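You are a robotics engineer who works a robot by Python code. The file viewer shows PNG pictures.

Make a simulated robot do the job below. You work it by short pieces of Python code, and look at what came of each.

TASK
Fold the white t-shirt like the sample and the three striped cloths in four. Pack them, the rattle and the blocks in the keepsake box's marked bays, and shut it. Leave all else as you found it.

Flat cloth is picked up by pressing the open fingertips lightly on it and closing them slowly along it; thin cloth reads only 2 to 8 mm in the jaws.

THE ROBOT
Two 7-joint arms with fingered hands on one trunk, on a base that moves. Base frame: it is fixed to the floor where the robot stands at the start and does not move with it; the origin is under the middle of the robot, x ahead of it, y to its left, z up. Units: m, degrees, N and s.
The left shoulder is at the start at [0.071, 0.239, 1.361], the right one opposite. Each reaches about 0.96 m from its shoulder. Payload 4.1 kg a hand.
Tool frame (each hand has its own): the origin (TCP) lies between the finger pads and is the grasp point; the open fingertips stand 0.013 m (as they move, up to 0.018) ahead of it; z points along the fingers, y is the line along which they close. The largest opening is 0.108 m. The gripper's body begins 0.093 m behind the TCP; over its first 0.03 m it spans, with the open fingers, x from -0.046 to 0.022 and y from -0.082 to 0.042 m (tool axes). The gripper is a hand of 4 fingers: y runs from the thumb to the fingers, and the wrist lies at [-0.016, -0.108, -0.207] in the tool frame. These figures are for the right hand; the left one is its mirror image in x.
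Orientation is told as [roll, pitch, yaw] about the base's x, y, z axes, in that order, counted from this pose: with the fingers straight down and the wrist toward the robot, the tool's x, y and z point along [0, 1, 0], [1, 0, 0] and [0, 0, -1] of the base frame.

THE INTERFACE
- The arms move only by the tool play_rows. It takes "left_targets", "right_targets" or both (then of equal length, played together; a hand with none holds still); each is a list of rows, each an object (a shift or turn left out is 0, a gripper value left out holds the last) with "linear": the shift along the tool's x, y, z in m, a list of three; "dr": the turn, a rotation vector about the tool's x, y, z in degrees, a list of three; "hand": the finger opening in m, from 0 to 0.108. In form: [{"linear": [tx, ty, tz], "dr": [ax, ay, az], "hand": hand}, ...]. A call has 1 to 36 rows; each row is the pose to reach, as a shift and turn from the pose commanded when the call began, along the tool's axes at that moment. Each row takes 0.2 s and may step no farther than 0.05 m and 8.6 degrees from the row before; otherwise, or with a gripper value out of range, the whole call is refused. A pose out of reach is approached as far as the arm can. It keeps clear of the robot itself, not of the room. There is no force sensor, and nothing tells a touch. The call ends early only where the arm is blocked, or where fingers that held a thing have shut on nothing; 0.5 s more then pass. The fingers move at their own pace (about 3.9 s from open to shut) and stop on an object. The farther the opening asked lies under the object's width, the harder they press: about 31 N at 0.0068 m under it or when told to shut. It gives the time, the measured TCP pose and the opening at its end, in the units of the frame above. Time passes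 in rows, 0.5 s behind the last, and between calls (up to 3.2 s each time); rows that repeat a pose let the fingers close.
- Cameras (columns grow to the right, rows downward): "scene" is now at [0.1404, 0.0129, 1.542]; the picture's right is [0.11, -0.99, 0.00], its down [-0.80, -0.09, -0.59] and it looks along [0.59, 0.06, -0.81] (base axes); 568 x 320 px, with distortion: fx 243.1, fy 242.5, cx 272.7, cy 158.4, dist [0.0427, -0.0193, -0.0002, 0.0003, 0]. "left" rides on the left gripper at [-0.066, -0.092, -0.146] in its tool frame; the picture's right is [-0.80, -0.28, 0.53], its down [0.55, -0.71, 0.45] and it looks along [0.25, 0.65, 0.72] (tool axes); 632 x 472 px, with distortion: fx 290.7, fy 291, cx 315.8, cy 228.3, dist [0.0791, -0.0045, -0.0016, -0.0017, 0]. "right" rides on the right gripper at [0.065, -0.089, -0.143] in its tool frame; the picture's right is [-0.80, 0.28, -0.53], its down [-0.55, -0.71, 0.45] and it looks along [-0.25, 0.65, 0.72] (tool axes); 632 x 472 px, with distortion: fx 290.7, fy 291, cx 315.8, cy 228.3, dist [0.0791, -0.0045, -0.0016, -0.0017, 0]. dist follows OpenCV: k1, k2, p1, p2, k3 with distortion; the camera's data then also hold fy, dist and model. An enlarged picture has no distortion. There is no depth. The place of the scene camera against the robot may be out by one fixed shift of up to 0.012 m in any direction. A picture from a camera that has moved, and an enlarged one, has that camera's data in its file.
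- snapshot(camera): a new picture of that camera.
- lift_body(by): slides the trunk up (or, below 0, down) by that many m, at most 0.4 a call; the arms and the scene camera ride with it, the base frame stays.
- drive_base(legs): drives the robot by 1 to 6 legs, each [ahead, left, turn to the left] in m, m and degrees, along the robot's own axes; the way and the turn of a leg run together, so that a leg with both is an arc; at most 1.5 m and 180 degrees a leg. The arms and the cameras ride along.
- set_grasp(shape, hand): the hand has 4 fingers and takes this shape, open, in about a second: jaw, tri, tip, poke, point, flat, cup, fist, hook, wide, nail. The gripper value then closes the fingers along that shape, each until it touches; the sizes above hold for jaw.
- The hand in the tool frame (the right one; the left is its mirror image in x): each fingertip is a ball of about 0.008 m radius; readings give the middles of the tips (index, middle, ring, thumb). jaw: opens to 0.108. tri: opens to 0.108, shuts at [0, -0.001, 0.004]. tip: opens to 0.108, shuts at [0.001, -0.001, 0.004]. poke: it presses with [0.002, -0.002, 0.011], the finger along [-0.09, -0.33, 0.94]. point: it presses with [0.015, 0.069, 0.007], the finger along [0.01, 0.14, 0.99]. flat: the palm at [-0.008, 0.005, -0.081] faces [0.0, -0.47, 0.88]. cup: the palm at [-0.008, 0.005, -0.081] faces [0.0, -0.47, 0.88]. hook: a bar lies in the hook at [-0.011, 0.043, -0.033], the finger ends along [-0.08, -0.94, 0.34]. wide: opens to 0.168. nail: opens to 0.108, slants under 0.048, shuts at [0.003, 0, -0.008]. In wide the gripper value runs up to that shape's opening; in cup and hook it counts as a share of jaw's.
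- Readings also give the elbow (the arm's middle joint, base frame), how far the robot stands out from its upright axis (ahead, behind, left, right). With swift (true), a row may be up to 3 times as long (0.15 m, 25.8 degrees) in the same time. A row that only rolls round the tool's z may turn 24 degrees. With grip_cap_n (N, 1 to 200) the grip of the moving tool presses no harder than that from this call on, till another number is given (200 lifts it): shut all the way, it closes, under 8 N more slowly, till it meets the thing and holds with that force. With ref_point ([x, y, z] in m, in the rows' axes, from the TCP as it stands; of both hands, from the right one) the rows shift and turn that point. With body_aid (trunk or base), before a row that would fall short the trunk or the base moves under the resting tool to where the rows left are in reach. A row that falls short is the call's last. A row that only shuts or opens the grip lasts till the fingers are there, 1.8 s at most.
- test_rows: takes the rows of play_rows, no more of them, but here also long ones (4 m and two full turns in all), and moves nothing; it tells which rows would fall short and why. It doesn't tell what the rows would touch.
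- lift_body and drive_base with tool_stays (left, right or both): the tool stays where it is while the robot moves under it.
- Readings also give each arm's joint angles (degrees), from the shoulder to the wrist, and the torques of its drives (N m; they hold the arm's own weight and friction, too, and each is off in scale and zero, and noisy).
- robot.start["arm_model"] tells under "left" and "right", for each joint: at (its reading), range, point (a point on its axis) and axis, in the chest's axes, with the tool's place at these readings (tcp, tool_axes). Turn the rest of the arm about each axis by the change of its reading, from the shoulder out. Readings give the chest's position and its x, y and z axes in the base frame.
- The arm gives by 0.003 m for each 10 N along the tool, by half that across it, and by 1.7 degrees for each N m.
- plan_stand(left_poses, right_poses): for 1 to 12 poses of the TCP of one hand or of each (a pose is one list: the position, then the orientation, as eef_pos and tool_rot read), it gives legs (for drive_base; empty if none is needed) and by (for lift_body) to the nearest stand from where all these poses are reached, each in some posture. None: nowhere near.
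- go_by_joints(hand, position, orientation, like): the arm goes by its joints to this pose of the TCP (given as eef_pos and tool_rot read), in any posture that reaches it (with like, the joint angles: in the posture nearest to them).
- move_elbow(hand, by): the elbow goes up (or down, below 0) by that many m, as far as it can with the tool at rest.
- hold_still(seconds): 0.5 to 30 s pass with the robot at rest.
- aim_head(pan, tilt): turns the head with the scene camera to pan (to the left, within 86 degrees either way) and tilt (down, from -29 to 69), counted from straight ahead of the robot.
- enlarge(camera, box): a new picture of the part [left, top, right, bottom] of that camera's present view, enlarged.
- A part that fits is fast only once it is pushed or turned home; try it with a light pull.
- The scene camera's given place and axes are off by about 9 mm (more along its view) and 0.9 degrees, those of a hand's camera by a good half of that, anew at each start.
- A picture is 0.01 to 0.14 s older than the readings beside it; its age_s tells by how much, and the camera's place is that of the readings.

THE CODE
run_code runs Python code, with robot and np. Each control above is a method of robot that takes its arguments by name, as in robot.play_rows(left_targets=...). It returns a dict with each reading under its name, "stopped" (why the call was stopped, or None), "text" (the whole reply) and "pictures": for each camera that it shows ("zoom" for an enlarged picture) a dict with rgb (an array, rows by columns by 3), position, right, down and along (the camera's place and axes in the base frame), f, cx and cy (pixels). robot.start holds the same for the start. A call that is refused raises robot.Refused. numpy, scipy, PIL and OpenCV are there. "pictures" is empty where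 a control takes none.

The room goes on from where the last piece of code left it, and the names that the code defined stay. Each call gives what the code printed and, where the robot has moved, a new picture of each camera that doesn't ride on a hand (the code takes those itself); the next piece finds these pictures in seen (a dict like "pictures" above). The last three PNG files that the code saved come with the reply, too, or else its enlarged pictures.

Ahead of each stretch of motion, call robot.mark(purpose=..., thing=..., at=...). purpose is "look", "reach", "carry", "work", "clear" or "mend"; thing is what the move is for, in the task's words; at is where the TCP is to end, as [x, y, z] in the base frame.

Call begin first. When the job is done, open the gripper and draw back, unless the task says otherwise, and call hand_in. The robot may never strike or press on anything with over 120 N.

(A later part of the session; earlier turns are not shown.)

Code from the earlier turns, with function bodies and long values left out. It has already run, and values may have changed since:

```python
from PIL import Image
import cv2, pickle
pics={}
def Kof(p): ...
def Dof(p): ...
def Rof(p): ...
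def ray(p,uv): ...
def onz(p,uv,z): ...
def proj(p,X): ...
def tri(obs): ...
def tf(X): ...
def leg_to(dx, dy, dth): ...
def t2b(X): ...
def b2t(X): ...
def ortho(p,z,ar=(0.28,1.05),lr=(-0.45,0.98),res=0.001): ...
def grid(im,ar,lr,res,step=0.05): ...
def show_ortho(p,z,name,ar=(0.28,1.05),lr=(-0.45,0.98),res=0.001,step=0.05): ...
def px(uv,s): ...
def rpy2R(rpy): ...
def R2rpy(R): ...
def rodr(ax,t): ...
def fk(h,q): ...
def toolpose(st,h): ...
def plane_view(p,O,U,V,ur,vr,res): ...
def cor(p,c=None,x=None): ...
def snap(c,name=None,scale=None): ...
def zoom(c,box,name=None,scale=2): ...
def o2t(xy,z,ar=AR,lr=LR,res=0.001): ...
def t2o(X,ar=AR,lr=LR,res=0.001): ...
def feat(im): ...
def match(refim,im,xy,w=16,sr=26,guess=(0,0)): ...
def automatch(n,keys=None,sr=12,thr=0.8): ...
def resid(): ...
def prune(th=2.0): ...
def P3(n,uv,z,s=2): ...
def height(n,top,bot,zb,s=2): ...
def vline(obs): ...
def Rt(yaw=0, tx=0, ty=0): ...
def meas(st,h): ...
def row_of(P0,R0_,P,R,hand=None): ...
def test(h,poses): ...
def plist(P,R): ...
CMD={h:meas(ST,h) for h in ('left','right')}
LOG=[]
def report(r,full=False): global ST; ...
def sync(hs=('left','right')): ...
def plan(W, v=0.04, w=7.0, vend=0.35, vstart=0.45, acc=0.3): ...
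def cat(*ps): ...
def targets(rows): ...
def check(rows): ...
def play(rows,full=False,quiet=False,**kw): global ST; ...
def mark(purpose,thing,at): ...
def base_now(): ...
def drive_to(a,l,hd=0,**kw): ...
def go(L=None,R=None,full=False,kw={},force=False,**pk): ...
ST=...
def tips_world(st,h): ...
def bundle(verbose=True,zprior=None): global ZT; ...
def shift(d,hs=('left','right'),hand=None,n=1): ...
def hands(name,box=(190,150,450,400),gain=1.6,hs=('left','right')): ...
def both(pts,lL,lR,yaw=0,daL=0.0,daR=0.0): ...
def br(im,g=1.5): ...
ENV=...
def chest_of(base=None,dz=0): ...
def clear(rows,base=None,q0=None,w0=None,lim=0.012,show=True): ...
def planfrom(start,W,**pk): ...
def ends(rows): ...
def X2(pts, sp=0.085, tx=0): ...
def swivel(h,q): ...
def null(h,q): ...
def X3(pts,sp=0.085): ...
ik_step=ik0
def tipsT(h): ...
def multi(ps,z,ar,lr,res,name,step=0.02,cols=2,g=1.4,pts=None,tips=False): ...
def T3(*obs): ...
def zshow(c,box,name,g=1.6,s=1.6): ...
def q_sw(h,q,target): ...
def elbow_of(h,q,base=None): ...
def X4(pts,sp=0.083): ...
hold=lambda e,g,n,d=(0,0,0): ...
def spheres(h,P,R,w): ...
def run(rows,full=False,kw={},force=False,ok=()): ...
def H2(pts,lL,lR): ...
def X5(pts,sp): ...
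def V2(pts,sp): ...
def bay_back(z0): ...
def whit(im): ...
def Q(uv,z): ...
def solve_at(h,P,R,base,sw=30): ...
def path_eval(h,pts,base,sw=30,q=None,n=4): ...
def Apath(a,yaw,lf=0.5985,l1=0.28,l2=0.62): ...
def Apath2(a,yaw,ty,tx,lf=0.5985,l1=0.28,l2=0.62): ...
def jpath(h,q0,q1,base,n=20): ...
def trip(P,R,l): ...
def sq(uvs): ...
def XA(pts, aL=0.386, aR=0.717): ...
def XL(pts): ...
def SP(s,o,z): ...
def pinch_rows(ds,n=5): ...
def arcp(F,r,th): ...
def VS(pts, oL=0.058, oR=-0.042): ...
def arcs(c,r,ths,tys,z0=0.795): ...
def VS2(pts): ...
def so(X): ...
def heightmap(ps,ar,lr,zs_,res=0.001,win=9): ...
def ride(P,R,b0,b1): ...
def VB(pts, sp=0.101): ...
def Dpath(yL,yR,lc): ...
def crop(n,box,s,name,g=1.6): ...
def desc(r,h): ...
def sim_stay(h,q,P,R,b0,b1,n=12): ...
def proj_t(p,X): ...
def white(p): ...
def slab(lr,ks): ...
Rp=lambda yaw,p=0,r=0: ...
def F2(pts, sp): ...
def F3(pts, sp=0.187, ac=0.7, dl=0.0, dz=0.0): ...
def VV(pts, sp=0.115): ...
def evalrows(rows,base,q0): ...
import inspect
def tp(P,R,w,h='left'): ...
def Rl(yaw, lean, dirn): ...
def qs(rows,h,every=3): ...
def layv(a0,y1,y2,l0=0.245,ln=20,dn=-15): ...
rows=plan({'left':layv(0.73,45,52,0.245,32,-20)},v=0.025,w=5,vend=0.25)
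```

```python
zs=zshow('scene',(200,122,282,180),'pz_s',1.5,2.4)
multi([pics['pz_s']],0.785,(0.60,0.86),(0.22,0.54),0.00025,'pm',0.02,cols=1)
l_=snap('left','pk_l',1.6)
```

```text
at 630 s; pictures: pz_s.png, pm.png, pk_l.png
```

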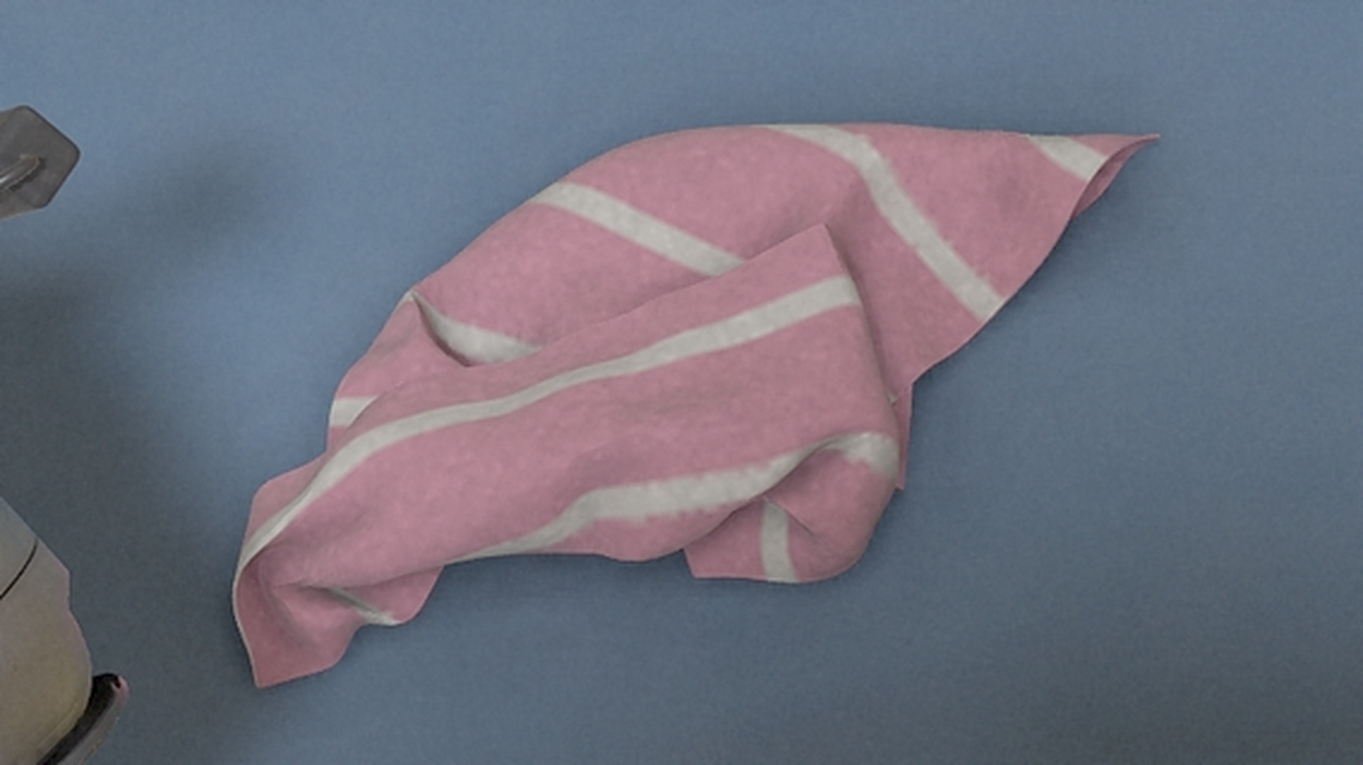

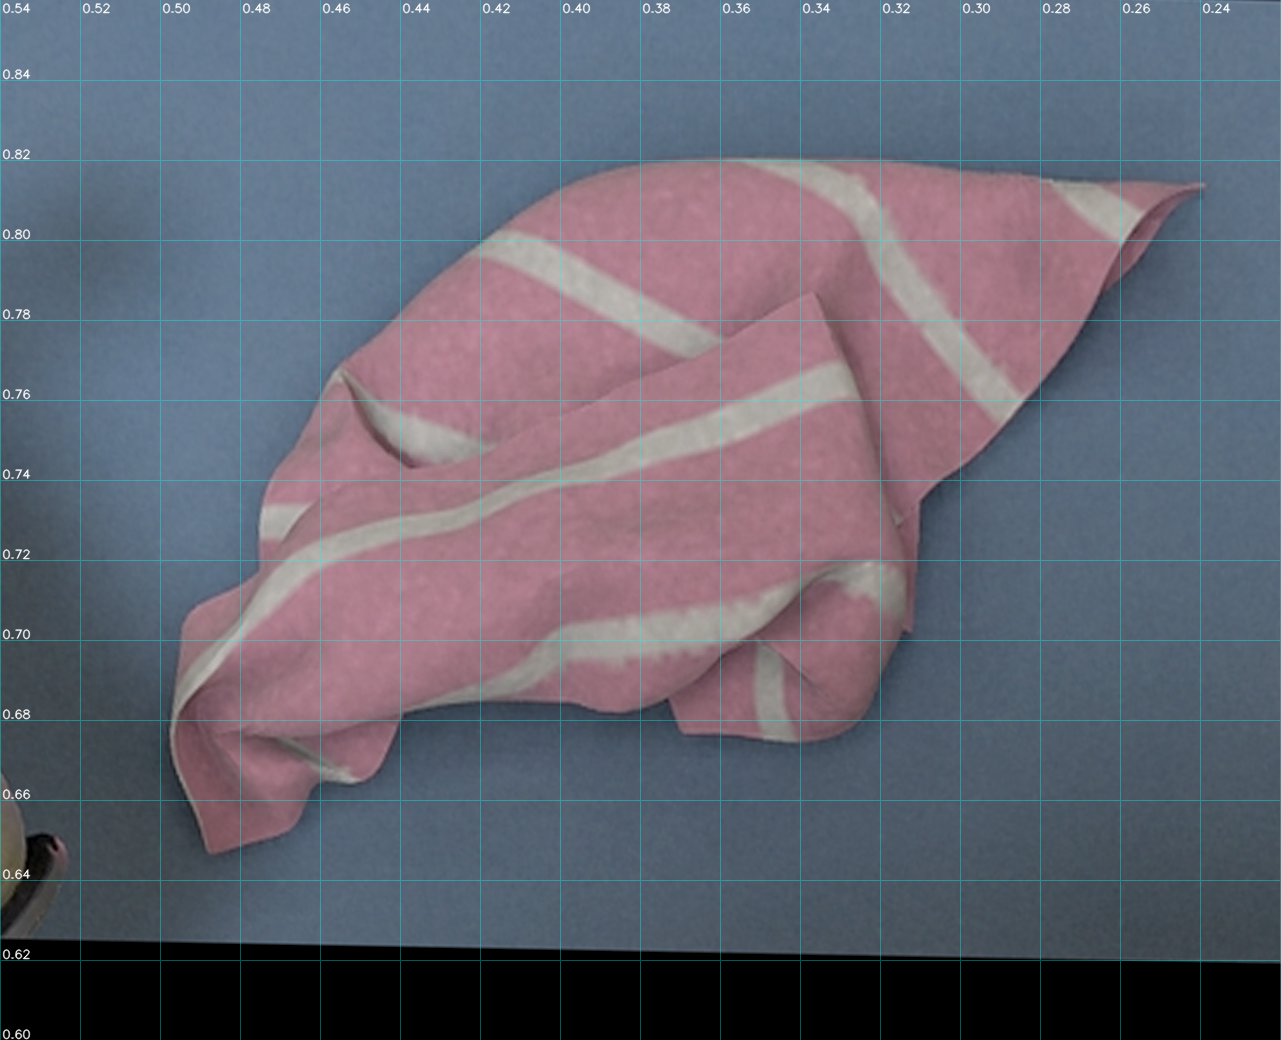

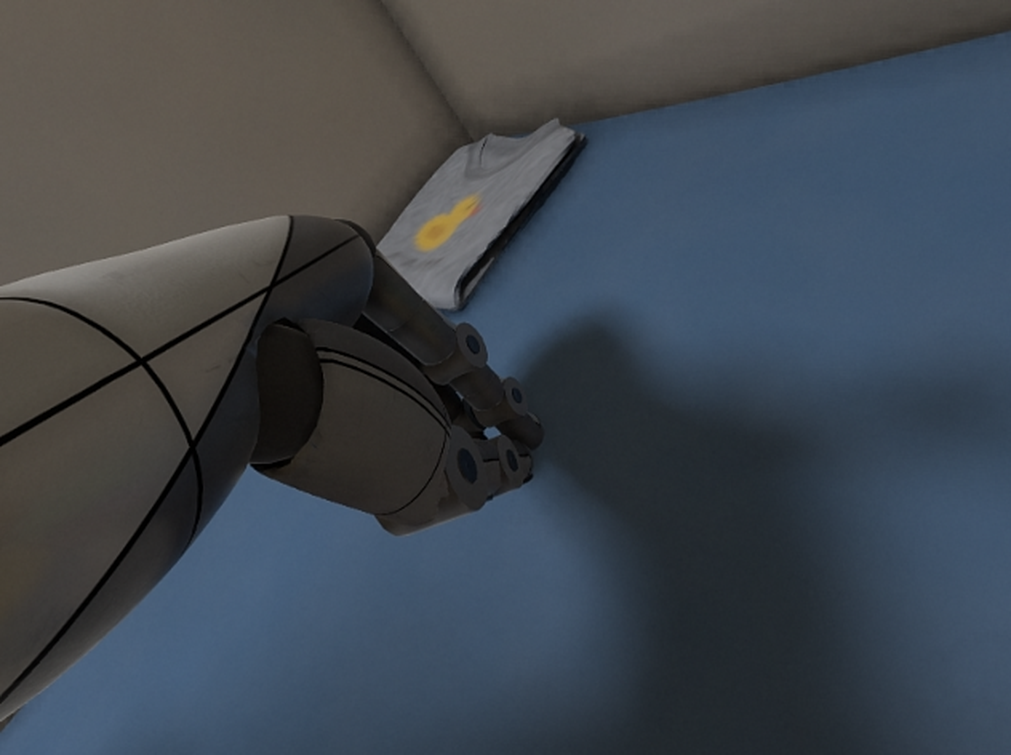

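```python
ENV['pink']=((0.645,0.82),(0.24,0.50),(0.78,0.82))
W={'left':[((0.685,0.59,0.87),Rt(25),0.05),((0.665,0.55,0.885),Rt(0),0.05)],'right':[((0.78,0.11,0.92),Rt(12),0.05),((0.765,0.22,0.90),Rt(5),0.05)]}
rows=plan(W,v=0.035,w=7.5,vend=0.3); clear(rows,lim=0.05)
mark('mend','pink striped cloth (slipped; reach for two corners)',(0.665,0.55,0.885))
run(rows)
l_=snap('left','pk_l',1.6); r=snap('right','pk_r',1.6); zs=zshow('scene',(200,122,282,180),'pz_s',1.5,2.0)
```

```text
left ik worst [0.   0.01 9.  ] q end [ -1.  51. -47. 115.  -2. -54.  66.] elbow end [0.3  0.77 1.17] l range [0.67 0.77]
right ik worst [0.    0.008 0.   ] q end [  7.  -6. -31.  92. -20. -69.  30.] elbow end [0.35 0.06 1.05] l range [-0.1   0.06]
close: {}
close {}
L [0.665  0.5508 0.8848] err mm [-0.   0.8 -0.2] deg [-0.1 -0.1  0.2] w 0.05 elbow [0.3  0.77 1.17]
R [0.7649 0.2206 0.8995] err mm [-0.1  0.6 -0.5] deg [-0.  -0.1 -0.1] w 0.0465 elbow [ 0.42 -0.04  1.07]
base [0.206 0.248] 0.0 chest z 1.4283 out [0.63, 0.29, 0.61, 0.36] t 632.7
at 633 s; pictures: scene, pk_l.png, pk_r.png, pz_s.png
```

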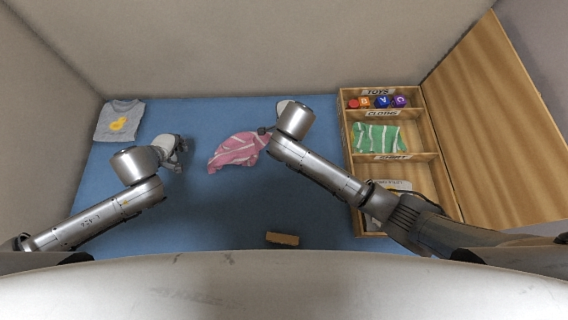

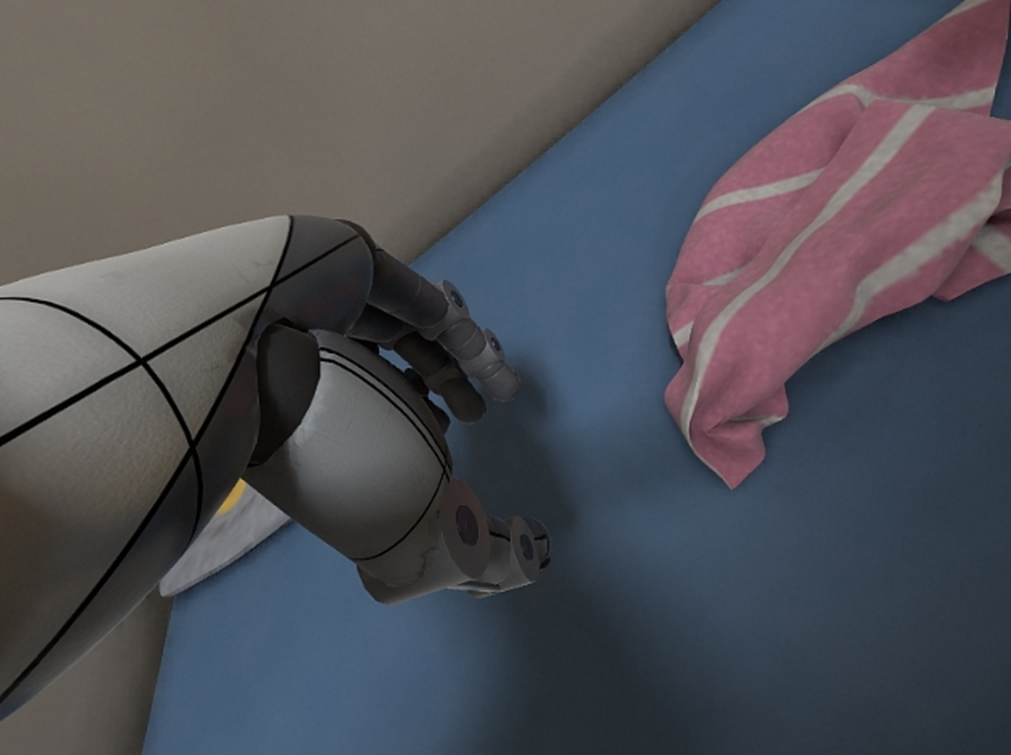

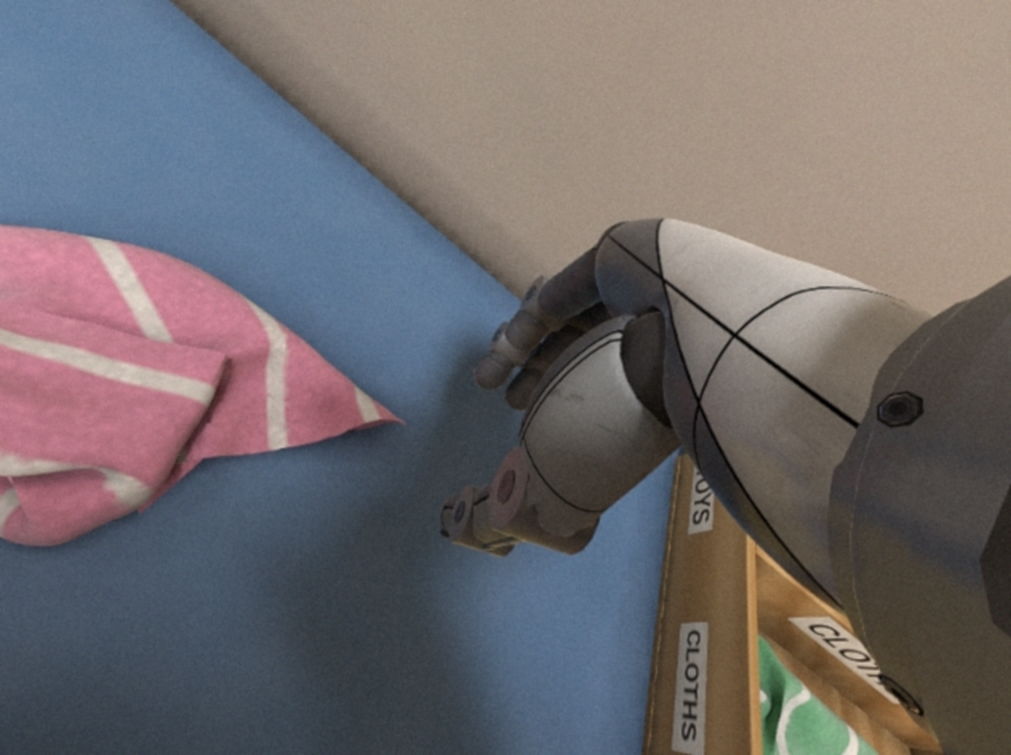

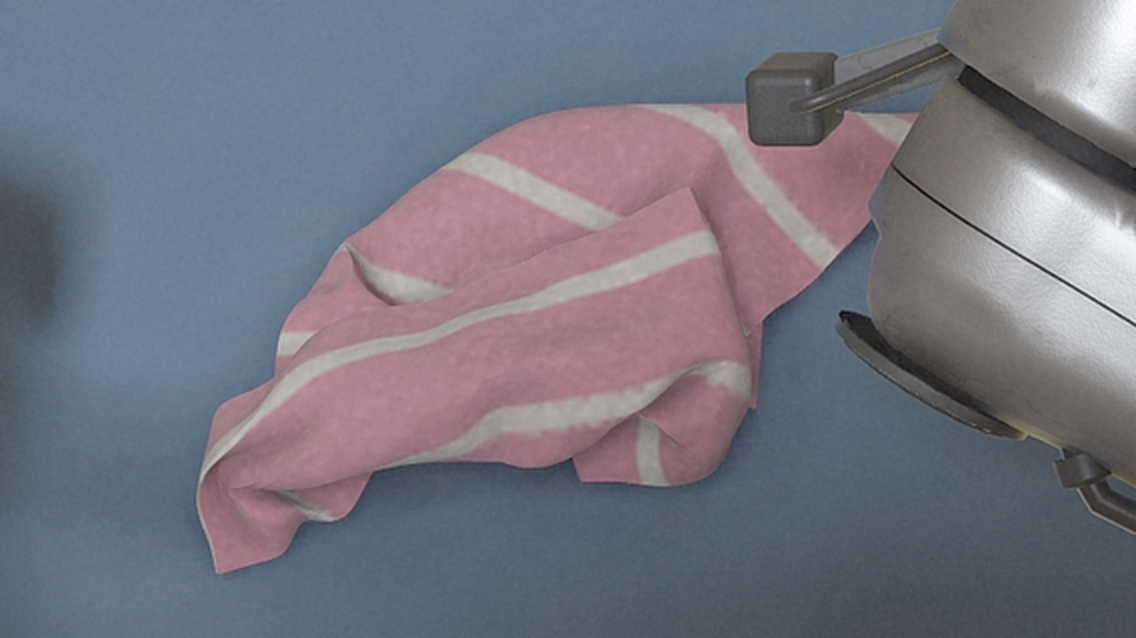

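```python
zl=zshow('left',(385,190,535,320),'pz_l',1.8,1.8)
zr=zshow('right',(0,160,200,360),'pz_r',1.4,1.8)
print('P4',T3(('pz_s',(690,187),2),('pk_r',(225,353),1.6),('pk_l',(877,99),1.6)))
print('P4 s1',T3(('pz_s',(713,243),2),('pk_r',(211,395),1.6),('pk_l',(925,106),1.6)))
print('s6 edge',T3(('pz_s',(828,260),2),('pk_r',(277,448),1.6),('pk_l',(992,97),1.6)))
print('P1 pt',T3(('pz_s',(218,573),2),('pk_l',(732,489),1.6)))
print('P1 tab',T3(('pz_s',(216,410),2),('pk_l',(667,390),1.6)))
print('s2 e',T3(('pz_s',(335,520),2),('pk_l',(783,419),1.6)))
print('bump',T3(('pz_s',(707,366),2),('pk_r',(100,468),1.6),('pk_l',(1000,175),1.6)))
```

```text
P4 (array([0.7694, 0.3331, 0.8169]), [[-1.0, -0.4], [0.2, 1.5], [-0.7, -0.5]])
P4 s1 (array([0.7515, 0.3249, 0.8119]), [[-0.1, -1.3], [-0.4, 0.2], [0.8, 0.5]])
s6 edge (array([0.7584, 0.2882, 0.782 ]), [[-0.1, 0.3], [0.1, 0.1], [-0.3, -0.1]])
P1 pt (array([0.6499, 0.4903, 0.7758]), [[-0.1, 0.4], [-0.2, -0.4]])
P1 tab (array([0.6975, 0.4884, 0.8032]), [[-0.2, -0.7], [0.5, 0.4]])
s2 e (array([0.6672, 0.4522, 0.7779]), [[-0.0, 0.4], [-0.2, -0.3]])
bump (array([0.7081, 0.3305, 0.8021]), [[-5.5, 2.7], [6.0, 1.4], [0.5, -2.3]])
at 633 s; pictures: pz_l.png, pz_r.png
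```

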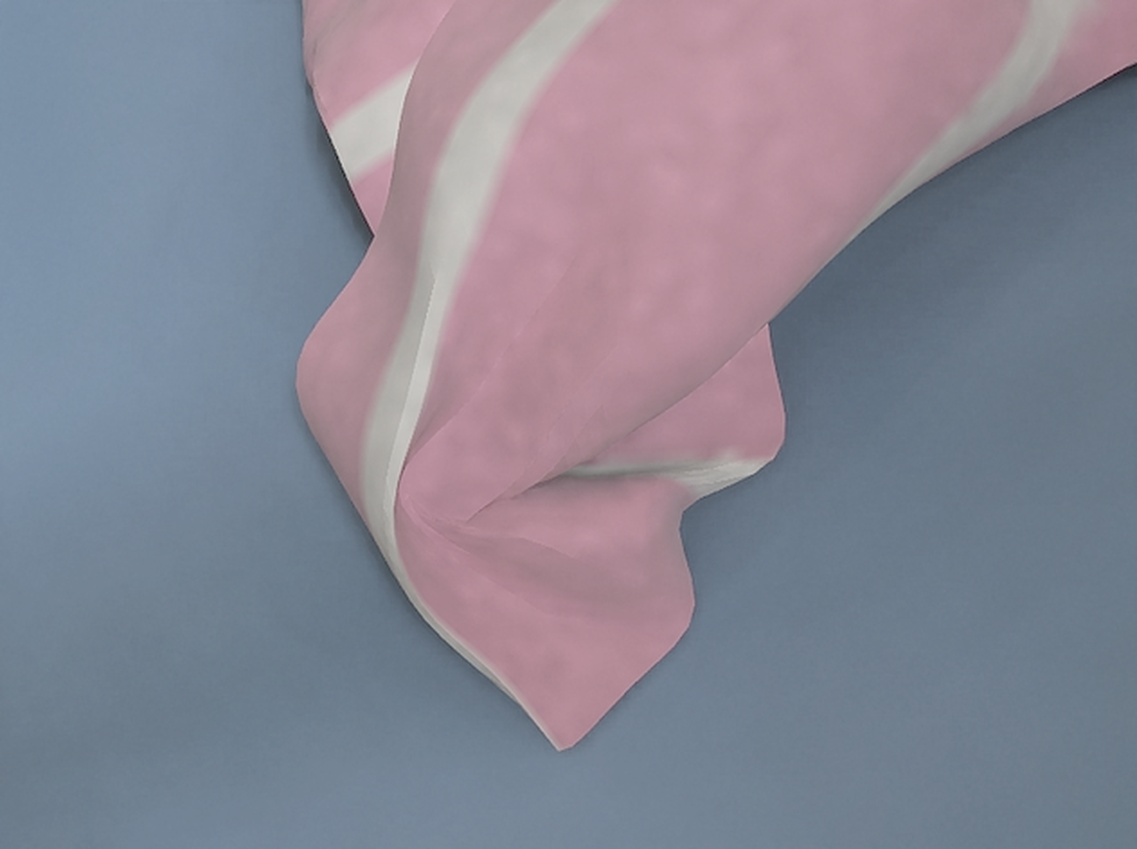

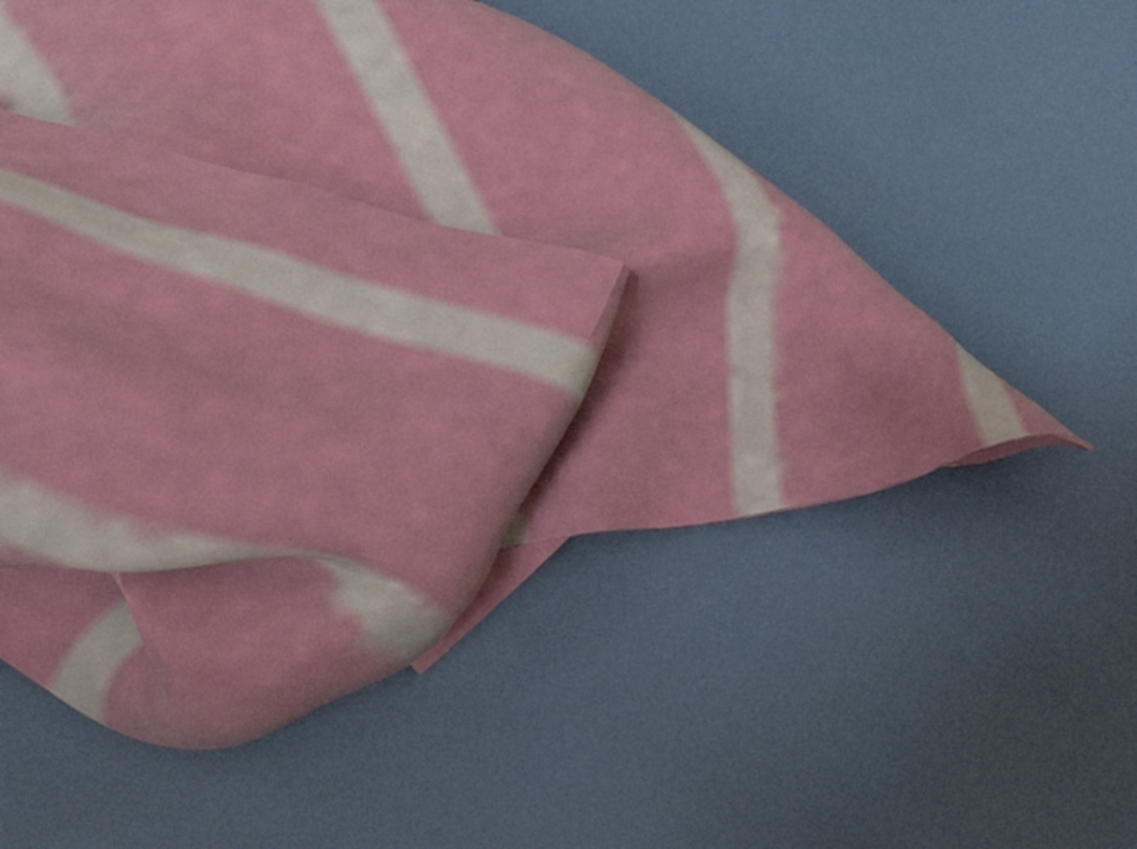

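```python
zs=zshow('scene',(200,122,282,180),'pz_s',1.5,2.0)
zl3=zoom('left',(400,20,632,320),'pz_l3',None)
ar,lr=(0.64,0.83),(0.27,0.51)
zs_=np.arange(0.779,0.835,0.001)
Z1,c1=heightmap([pics['pz_s'],pics['pz_r']],ar,lr,zs_,res=0.0007,win=15)
Z2,c2=heightmap([pics['pz_s'],pics['pz_l3']],ar,lr,zs_,res=0.0007,win=15)
def showZ(Z,c,th):
    im=cv2.applyColorMap(np.uint8(np.clip((Z-0.779)/0.05,0,1)*255),cv2.COLORMAP_JET)[...,::-1].copy(); im[c<th]=im[c<th]//4
    im=cv2.resize(im,None,fx=2,fy=2,interpolation=cv2.INTER_NEAREST); return grid(im,ar,lr,0.00035,0.02)
o=grid(br(ortho(cor(pics['pz_s']),0.805,ar,lr,0.00035),1.4),ar,lr,0.00035,0.02)
A,B=showZ(Z1,c1,0.3),showZ(Z2,c2,0.3); h_=min(A.shape[0],o.shape[0]); w_=min(A.shape[1],o.shape[1])
o2=grid(br(ortho(cor(pics['pz_r']),0.805,ar,lr,0.00035),1.4),ar,lr,0.00035,0.02)
Image.fromarray(np.vstack([np.hstack([A[:h_,:w_],B[:h_,:w_]]),np.hstack([o[:h_,:w_],o2[:h_,:w_]])])).save('pm.png')
```

```text
at 633 s; pictures: pz_s.png, pm.png
```

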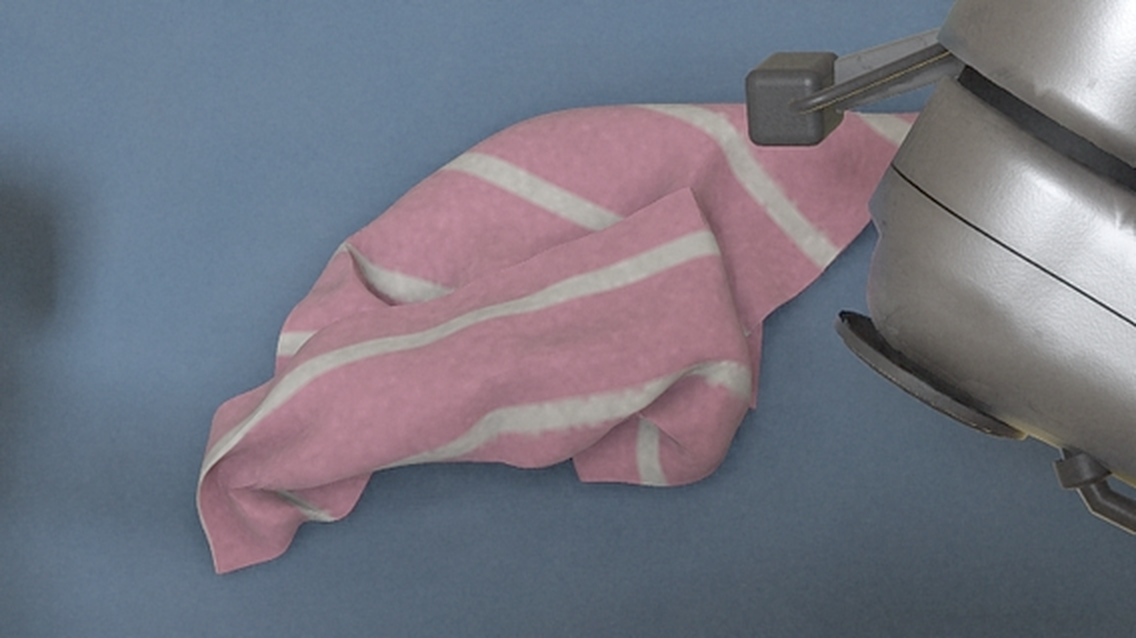

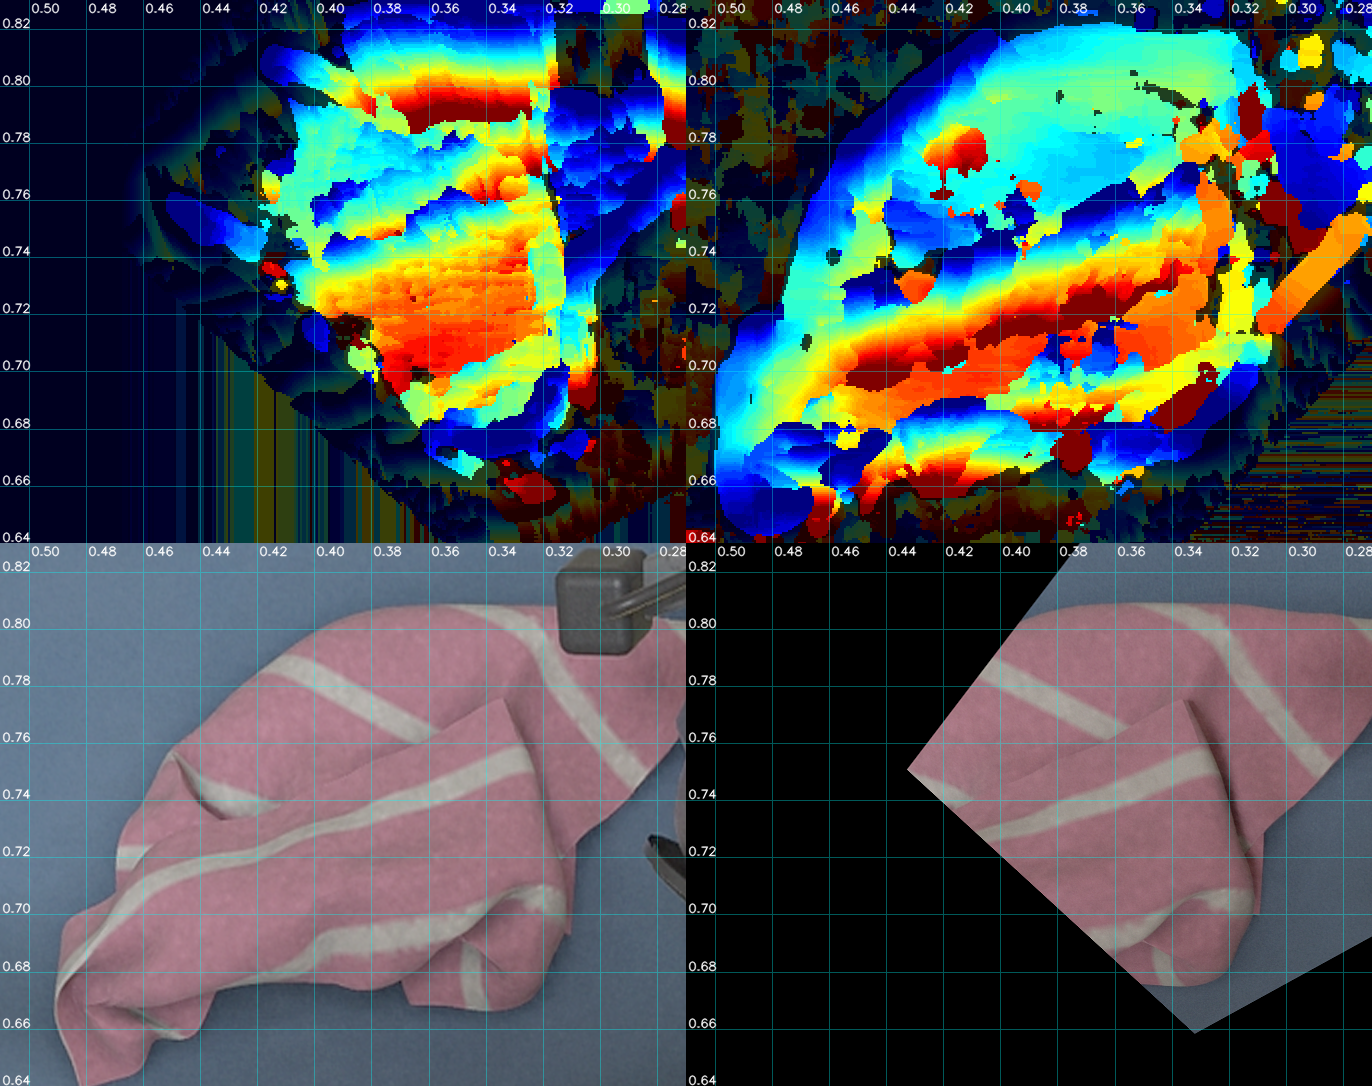

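```python
GL=np.array([0.668,0.480,0.7915]); GR=np.array([0.742,0.338,0.811]); RR=Rt(98,0,30); RL=Rt(-90)
preR=GR-RR[:,2]*0.03
W={'left':[((0.667,0.505,0.875),Rt(-50),0.045),((GL[0],GL[1],0.835),RL,0.045)],'right':[((0.752,0.275,0.885),Rt(55,0,15),0.04),(preR,RR,0.04)]}
rowsA=plan(W,v=0.035,w=7.5,vend=0.3)
rowsB=planfrom(ends(rowsA),{'left':[(GL,RL,0.045)],'right':[(GR,RR,0.04)]},v=0.015)
rr=cat(rowsA,rowsB); print(check(rr)); clear(rr,lim=0.05); print(qs(rr,'left',3)); print(qs(rr,'right',3))
```

```text
(21, ['every row is in reach'])
left ik worst [ 0.    0.01 17.  ] q end [  60.   47. -131.   88.   44.   15.    5.] elbow end [0.59 0.7  1.31] l range [0.7  0.81]
right ik worst [0.    0.016 0.   ] q end [  55.    8. -131.   39.   42.   51.   29.] elbow end [0.59 0.02 1.19] l range [-0.14  0.02]
close: {('left', 'table'): (0.015, 20, 13), ('left', 'pink'): (-0.011, 19, 4), ('right', 'table'): (0.016, 20, 13), ('right', 'pink'): (-0.012, 18, 13)}
[[   1.     52.    -49.    114.     -1.    -53.     64.      0.3     0.77    1.17]
 [   7.     57.    -56.    113.      6.    -40.     52.      0.33    0.79    1.21]
 [  18.     62.    -69.    111.     17.    -27.     37.      0.38    0.81    1.24]
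 [  35.     64.    -89.    108.     32.    -15.     19.      0.45    0.8     1.29]
 [  56.     58.   -117.    101.     45.      1.      6.      0.54    0.76    1.33]
 [  65.     50.   -132.     95.     45.     12.      5.      0.59    0.71    1.35]
 [  62.     47.   -132.     90.     45.     14.      5.      0.59    0.7     1.32]]
[[  18.     13.    -51.     95.     -7.    -70.     52.      0.42   -0.04    1.07]
 [  19.     19.    -56.     97.     -1.    -56.     42.      0.42   -0.08    1.08]
 [  24.     26.    -63.     95.     10.    -37.     30.      0.45   -0.12    1.11]
 [  36.     31.    -78.     89.     28.    -14.     17.      0.52   -0.14    1.16]
 [  57.     25.   -113.     72.     45.     24.     17.      0.61   -0.07    1.24]
 [  59.     14.   -129.     50.     42.     48.     26.      0.61   -0.      1.22]
 [  57.      9.   -131.     42.     42.     51.     28.      0.6     0.02    1.2 ]]
at 633 s; pictures: scene
```

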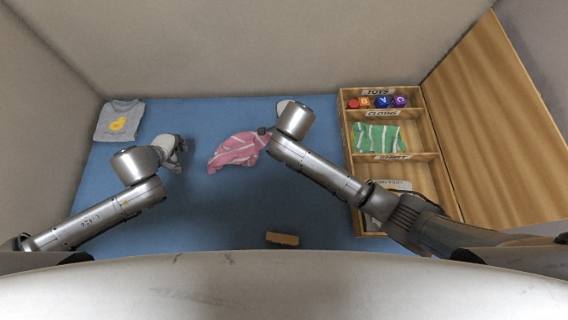

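```python
for i in range(144,158):
    e=LOG[i]; b=e['robot x, y, heading']
    print(i,e['clock'],np.round(b2t([b[0],b[1],0])[:2],3),end=' ')
    for h in ('left','right'):
        P,R=meas(e,h); print(h[0],np.round(P,3),np.round(e[h+'_joint angles']).astype(int),'sw',round(swivel(h,np.array(e[h+'_joint angles']))),end=' | ')
    print()
print([round(swivel(h,np.array(ST[h+'_joint angles']))) for h in ('left','right')])
```

```text
144 510.4 [0.207 0.223] l [0.606 0.24  0.826] [ 18  32 -70 106  27 -45   1] sw 53 | r [0.784 0.26  0.83 ] [ 41  14 -58  67  73 -54 -55] sw 54 | 
145 511.9 [0.207 0.223] l [0.604 0.232 0.794] [ 19  30 -72 100  28 -40  -2] sw 53 | r [0.787 0.278 0.794] [ 44   6 -58  50  79 -53 -69] sw 52 | 
146 514.0 [0.207 0.223] l [0.604 0.232 0.794] [ 19  30 -72 100  28 -40  -2] sw 53 | r [0.787 0.278 0.793] [ 44   6 -58  50  79 -53 -69] sw 52 | 
147 517.5 [0.207 0.223] l [0.6   0.365 0.965] [ 35  61 -75 131  58 -42 -17] sw 89 | r [0.784 0.363 0.964] [ 48  10 -58  81  62 -61 -27] sw 49 | 
148 527.4 [0.207 0.223] l [0.601 0.194 0.8  ] [ 34  21 -84  96  36 -59  -5] sw 58 | r [0.785 0.194 0.8  ] [ 33  18 -44  59  95 -54 -84] sw 53 | 
149 532.2 [0.207 0.223] l [0.603 0.219 0.795] [ 29  32 -81  98  48 -33 -20] sw 68 | r [0.781 0.198 0.801] [ 35  19 -52  65  86 -50 -71] sw 56 | 
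150 535.9 [0.207 0.223] l [0.603 0.252 0.796] [ 30  36 -82 101  51 -31 -22] sw 74 | r [0.782 0.21  0.801] [ 35  18 -52  64  85 -49 -70] sw 55 | 
151 538.9 [0.207 0.223] l [0.603 0.187 0.804] [ 34  21 -84  96  38 -57  -5] sw 59 | r [0.784 0.204 0.802] [ 35  19 -52  64  86 -50 -70] sw 56 | 
152 542.8 [0.207 0.223] l [0.64  0.29  0.874] [ 10  33 -60 114  10 -54  25] sw 46 | r [0.745 0.149 0.875] [ 15  24 -46 101  23 -56   7] sw 37 | 
153 547.8 [0.207 0.223] l [0.694 0.306 0.794] [  5  19 -50  92  -8 -49  40] sw 29 | r [0.7   0.165 0.832] [  4  13 -46  96  -7 -57  34] sw 18 | 
154 549.5 [0.207 0.223] l [0.693 0.306 0.794] [  5  19 -50  92  -8 -49  40] sw 29 | r [0.69  0.192 0.794] [  6  12 -52  88 -12 -52  42] sw 19 | 
155 552.0 [0.207 0.223] l [0.693 0.304 0.794] [  5  19 -50  92  -7 -49  40] sw 29 | r [0.691 0.194 0.795] [  6  12 -52  88 -12 -51  42] sw 19 | 
156 554.6 [0.207 0.223] l [0.75  0.254 0.974] [ 18  17 -48 111   1 -77  38] sw 28 | r [0.75  0.143 0.975] [ 15  20 -43 114   4 -76  34] sw 28 | 
157 557.2 [0.223 0.187] l [0.763 0.109 0.974] [ 18  17 -48 111   1 -77  38] sw 28 | r [0.741 0.    0.975] [ 15  20 -43 114   4 -76  34] sw 28 | 
[71, 24]
at 633 s; pictures: none, as the robot has not moved
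```

```python
base=(*base_now()[0],base_now()[1],ST['chest position'][2])
HL=np.array([0.668,0.485,0.85])
q1=solve_at('left',HL,RL,base,45); print(np.round(q1),swivel('left',q1))
for P,R,J in jpath('left',ST['left_joint angles'],q1,base,8): print(np.round(P,3),np.round(R[:,2],2),np.round(J[3],2))
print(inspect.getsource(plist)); 
import re
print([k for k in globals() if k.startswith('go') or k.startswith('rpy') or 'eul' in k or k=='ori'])
print(ST['left_tool_rot'],ST['left_eef_pos'],plist(*CMD['left']))
```

```text
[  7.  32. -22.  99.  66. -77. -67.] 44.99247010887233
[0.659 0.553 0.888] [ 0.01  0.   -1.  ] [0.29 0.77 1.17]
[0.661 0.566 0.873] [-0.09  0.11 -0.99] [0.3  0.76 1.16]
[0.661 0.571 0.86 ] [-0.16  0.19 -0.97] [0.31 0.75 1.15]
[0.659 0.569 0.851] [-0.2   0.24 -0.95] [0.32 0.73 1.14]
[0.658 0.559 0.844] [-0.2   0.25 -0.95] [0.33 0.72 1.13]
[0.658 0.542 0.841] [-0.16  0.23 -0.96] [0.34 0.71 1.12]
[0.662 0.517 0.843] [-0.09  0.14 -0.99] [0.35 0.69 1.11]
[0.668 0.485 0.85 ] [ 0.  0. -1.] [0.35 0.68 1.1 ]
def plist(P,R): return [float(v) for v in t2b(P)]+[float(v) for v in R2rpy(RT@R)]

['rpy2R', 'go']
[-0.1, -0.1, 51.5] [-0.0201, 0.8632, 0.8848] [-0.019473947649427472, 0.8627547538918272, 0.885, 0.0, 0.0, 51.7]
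at 633 s; pictures: none, as the robot has not moved
```

```python
st={'left':(HL,RL),'right':CMD['right']}
rA=planfrom(st,{'left':[((0.668,0.482,0.84),RL,0.045),((GL[0],GL[1],0.83),RL,0.045)],'right':[((0.752,0.275,0.885),Rt(55,0,15),0.04),(preR,RR,0.04)]},v=0.035,w=7.5,vend=0.3)
rB=planfrom(ends(rA),{'left':[(GL,RL,0.045)],'right':[(GR,RR,0.04)]},v=0.015)
WH={'left':[((0.66,0.47,0.85),RL,0),((0.625,0.41,0.97),Rp(-90,5,-5),0),((0.61,0.36,1.125),Rp(-90,10,-10),0)],'right':[((0.742,0.335,0.86),Rt(96,0,25),0),((0.765,0.335,0.97),Rp(92,5,15),0),((0.78,0.35,1.125),Rp(90,10,10),0)]}
rC=planfrom(ends(rB),WH,v=0.03)
rr=cat(rA,rB,rC)
def qs2(rows,h,q,every=3,b=None):
    b=b or (*base_now()[0],base_now()[1],ST['chest position'][2]); cp,cR=chest_of(b); q=np.array(q,float); out=[]
    for P,R,g in rows[h]:
        q,ep,er,J=ik_step(h,q,cR.T@(P-cp),cR.T@R); out.append(np.r_[np.round(q),np.round(cp+cR@J[3],2),round(ep*1000),round(er)])
    out=np.array(out); return np.vstack([out[::every],out[-1:]])
clear(rr,q0={'left':q1,'right':ST['right_joint angles']},lim=0.05)
print(qs2(rr,'left',q1,5)); print(qs2(rr,'right',ST['right_joint angles'],5))
```

```text
left ik worst [ 0.028  4.786 34.   ] q end [  8.  28. -15. 142.  66. -93. -32.] elbow end [0.37 0.66 1.1 ] l range [0.65 0.68]
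right ik worst [0.    0.016 0.   ] q end [  89.   36. -108.  107.   45.  -10.   32.] elbow end [ 0.67 -0.09  1.46] l range [-0.14  0.02]
close: {('left', 'table'): (0.015, 20, 13), ('left', 'pink'): (-0.011, 19, 4), ('right', 'table'): (0.016, 20, 13), ('right', 'pink'): (-0.012, 18, 13)}
[[  7.    31.   -23.    99.    66.   -77.   -67.     0.35   0.68   1.1    0.     0.  ]
 [  7.    31.   -23.    98.    65.   -76.   -68.     0.35   0.67   1.1    0.     0.  ]
 [  7.    31.   -23.    97.    65.   -76.   -68.     0.36   0.67   1.1    0.     0.  ]
 [  7.    30.   -24.    96.    65.   -75.   -69.     0.36   0.67   1.1    0.     0.  ]
 [  8.    28.   -25.    89.    65.   -72.   -74.     0.36   0.65   1.09   0.     0.  ]
 [  4.    31.   -22.   114.    63.   -80.   -58.     0.33   0.68   1.1    0.     0.  ]
 [  4.    31.   -20.   136.    63.   -85.   -42.     0.33   0.67   1.1    0.     0.  ]
 [  9.    28.   -16.   142.    66.   -92.   -31.     0.37   0.66   1.1   23.     4.  ]]
[[  18.     13.    -51.     95.     -7.    -70.     52.      0.42   -0.04    1.07    0.      0.  ]
 [  22.     23.    -60.     96.      6.    -44.     35.      0.44   -0.11    1.1     0.      0.  ]
 [  43.     31.    -88.     85.     36.     -4.     13.      0.55   -0.13    1.19    0.      0.  ]
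 [  59.     14.   -129.     50.     42.     48.     26.      0.61   -0.      1.22    0.      0.  ]
 [  55.      7.   -133.     36.     43.     53.     30.      0.59    0.03    1.19    0.      0.  ]
 [  69.     25.   -118.     79.     42.     18.     23.      0.65   -0.05    1.3     0.      0.  ]
 [  79.     34.   -109.     99.     42.     -5.     27.      0.66   -0.09    1.39    0.      0.  ]
 [  90.     36.   -109.    106.     46.     -9.     31.      0.67   -0.08    1.47    0.      0.  ]]
at 633 s; pictures: none, as the robot has not moved
```

```python
HR=GR-RR[:,2]*0.045
for sw in (45,55,65):
    q2=solve_at('right',HR,RR,base,sw); print(sw,np.round(q2),round(swivel('right',q2)))
q2=solve_at('right',HR,RR,base,55)
for P,R,J in jpath('right',ST['right_joint angles'],q2,base,8): print(np.round(P,3),np.round(R[:,2],2),np.round(J[3],2))
st={'left':(HL,RL),'right':(HR,RR)}
rB=planfrom(st,{'left':[(GL,RL,0.045)],'right':[(GR,RR,0.04)]},v=0.015)
WH={'left':[((0.665,0.47,0.85),RL,0),((0.655,0.41,0.97),Rp(-90,0,-3),0),((0.65,0.34,1.12),Rp(-90,3,-5),0)],'right':[((0.745,0.335,0.86),Rt(96,0,25),0),((0.785,0.335,0.97),Rp(92,5,15),0),((0.82,0.34,1.12),Rp(90,10,10),0)]}
rC=planfrom(ends(rB),WH,v=0.03)
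rr=cat(rB,rC)
clear(rr,q0={'left':q1,'right':q2},lim=0.05)
print(qs2(rr,'left',q1,4)); print(qs2(rr,'right',q2,4))
```

```text
45 [ 33.  12. -40.  59. 101. -60. -90.] 44
55 [ 36.  14. -47.  59. 108. -56. -91.] 55
65 [ 39.  16. -54.  58. 116. -53. -94.] 65
[0.759 0.222 0.902] [ 0.  0. -1.] [ 0.41 -0.04  1.07]
[0.741 0.226 0.857] [-0.16 -0.08 -0.98] [ 0.43 -0.04  1.08]
[0.724 0.231 0.827] [-0.25 -0.13 -0.96] [ 0.45 -0.04  1.09]
[0.71  0.24  0.809] [-0.29 -0.12 -0.95] [ 0.47 -0.04  1.09]
[0.703 0.253 0.803] [-0.29 -0.04 -0.96] [ 0.48 -0.04  1.1 ]
[0.705 0.272 0.808] [-0.26  0.11 -0.96] [ 0.5  -0.04  1.11]
[0.718 0.294 0.824] [-0.19  0.3  -0.93] [ 0.51 -0.04  1.13]
[0.745 0.316 0.85 ] [-0.07  0.49 -0.87] [ 0.53 -0.04  1.14]
left ik worst [0.    0.021 1.   ] q end [ 19.  28. -20. 137.  68. -96. -25.] elbow end [0.44 0.64 1.12] l range [0.64 0.67]
right ik worst [ 0.     0.004 19.   ] q end [ 57.  29. -59. 102.  69. -51. -19.] elbow end [ 0.63 -0.1   1.27] l range [-0.1   0.01]
close: {('left', 'table'): (0.015, 5, 13), ('left', 'pink'): (-0.011, 4, 4), ('right', 'table'): (0.016, 5, 13), ('right', 'pink'): (-0.012, 3, 13)}
[[  7.    31.   -23.    98.    65.   -76.   -68.     0.35   0.67   1.1    0.     0.  ]
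 [  8.    28.   -25.    90.    65.   -72.   -73.     0.36   0.66   1.09   0.     0.  ]
 [  7.    31.   -23.   101.    64.   -77.   -65.     0.35   0.67   1.1    0.     0.  ]
 [  8.    31.   -22.   118.    65.   -85.   -49.     0.36   0.67   1.1    0.     0.  ]
 [ 15.    29.   -21.   131.    67.   -92.   -33.     0.41   0.66   1.11   0.     0.  ]
 [ 20.    27.   -21.   136.    68.   -96.   -25.     0.44   0.64   1.12   0.     0.  ]]
[[  36.     13.    -47.     58.    108.    -57.    -92.      0.53   -0.03    1.14    0.      0.  ]
 [  38.      7.    -45.     44.    109.    -59.   -101.      0.54    0.02    1.14    0.      0.  ]
 [  38.     17.    -55.     69.    101.    -47.    -77.      0.54   -0.05    1.14    0.      0.  ]
 [  46.     25.    -63.     89.     79.    -40.    -42.      0.58   -0.09    1.2     0.      0.  ]
 [  54.     28.    -62.     98.     70.    -47.    -25.      0.61   -0.1     1.25    0.      0.  ]
 [  58.     29.    -60.    101.     70.    -51.    -20.      0.62   -0.1     1.27    0.      0.  ]]
at 633 s; pictures: none, as the robot has not moved
```

```python
st={'left':(HL,RL),'right':CMD['right']}
rA=planfrom(st,{'left':[((0.668,0.484,0.846),RL,0.045),((0.668,0.482,0.838),RL,0.045),((GL[0],GL[1],0.83),RL,0.045)],'right':[((0.762,0.265,0.895),Rt(60,0,-3),0.04),((0.753,0.30,0.875),Rt(96,0,8),0.04),(preR,RR,0.04)]},v=0.035,w=7.5,vend=0.3)
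rB=planfrom(ends(rA),{'left':[(GL,RL,0.045)],'right':[(GR,RR,0.04)]},v=0.015)
rC=planfrom(ends(rB),WH,v=0.03)
rr=cat(rA,rB,rC)
clear(rr,q0={'left':q1,'right':ST['right_joint angles']},lim=0.05); print(qs2(rr,'right',ST['right_joint angles'],3))
HR2=np.array([0.75,0.295,0.885]); R2_=Rt(98,0,20)
q2=solve_at('right',HR2,R2_,base,52); print(np.round(q2))
for P,R,J in jpath('right',ST['right_joint angles'],q2,base,8): print(np.round(P,3),np.round(R[:,2],2),np.round(J[3],2))
```

```text
left ik worst [ 0.     0.006 36.   ] q end [ 19.  28. -20. 137.  68. -96. -25.] elbow end [0.44 0.64 1.12] l range [0.64 0.68]
right ik worst [ 0.     0.005 22.   ] q end [ 63.  32. -68. 102.  72. -44. -16.] elbow end [ 0.64 -0.11  1.31] l range [-0.11  0.01]
close: {('left', 'table'): (0.015, 22, 13), ('left', 'pink'): (-0.011, 21, 4), ('right', 'table'): (0.016, 22, 13), ('right', 'pink'): (-0.012, 20, 13)}
[[  18.     13.    -51.     95.     -6.    -72.     51.      0.42   -0.04    1.08    0.      0.  ]
 [  24.     18.    -55.     96.      9.    -66.     36.      0.46   -0.07    1.1     0.      0.  ]
 [  31.     22.    -60.     95.     27.    -57.     18.      0.5    -0.09    1.13    0.      0.  ]
 [  39.     25.    -66.     91.     49.    -49.     -5.      0.54   -0.1     1.16    0.      0.  ]
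 [  45.     25.    -70.     84.     77.    -43.    -39.      0.57   -0.08    1.19    0.      0.  ]
 [  39.     17.    -57.     64.    106.    -49.    -83.      0.55   -0.05    1.15    0.      0.  ]
 [  38.     12.    -50.     52.    113.    -55.    -96.      0.54   -0.02    1.14    0.      0.  ]
 [  39.      7.    -48.     43.    113.    -57.   -102.      0.54    0.01    1.14    0.      0.  ]
 [  39.     14.    -54.     59.    110.    -50.    -89.      0.54   -0.03    1.15    0.      0.  ]
 [  45.     24.    -67.     82.     95.    -36.    -58.      0.57   -0.08    1.19    0.      0.  ]
 [  53.     29.    -71.     92.     79.    -35.    -34.      0.6    -0.1     1.24    0.      0.  ]
 [  59.     31.    -70.     98.     73.    -40.    -21.      0.62   -0.1     1.28    0.      0.  ]
 [  63.     33.    -67.    101.     73.    -44.    -17.      0.64   -0.1     1.31    0.      0.  ]
 [  63.     33.    -67.    101.     73.    -44.    -17.      0.64   -0.1     1.31    0.      0.  ]]
[ 35.  19. -49.  76.  91. -56. -70.]
[0.759 0.222 0.902] [ 0.  0. -1.] [ 0.41 -0.04  1.07]
[0.748 0.227 0.874] [-0.12 -0.06 -0.99] [ 0.43 -0.04  1.08]
[0.739 0.233 0.855] [-0.18 -0.1  -0.98] [ 0.45 -0.05  1.09]
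[0.731 0.24  0.845] [-0.2  -0.1  -0.97] [ 0.46 -0.05  1.1 ]
[0.728 0.249 0.843] [-0.2  -0.05 -0.98] [ 0.48 -0.06  1.11]
[0.729 0.262 0.848] [-0.17  0.04 -0.99] [ 0.5  -0.06  1.12]
[0.736 0.278 0.863] [-0.12  0.18 -0.98] [ 0.51 -0.07  1.13]
[0.75  0.295 0.885] [-0.05  0.34 -0.94] [ 0.53 -0.07  1.14]
at 633 s; pictures: none, as the robot has not moved
```

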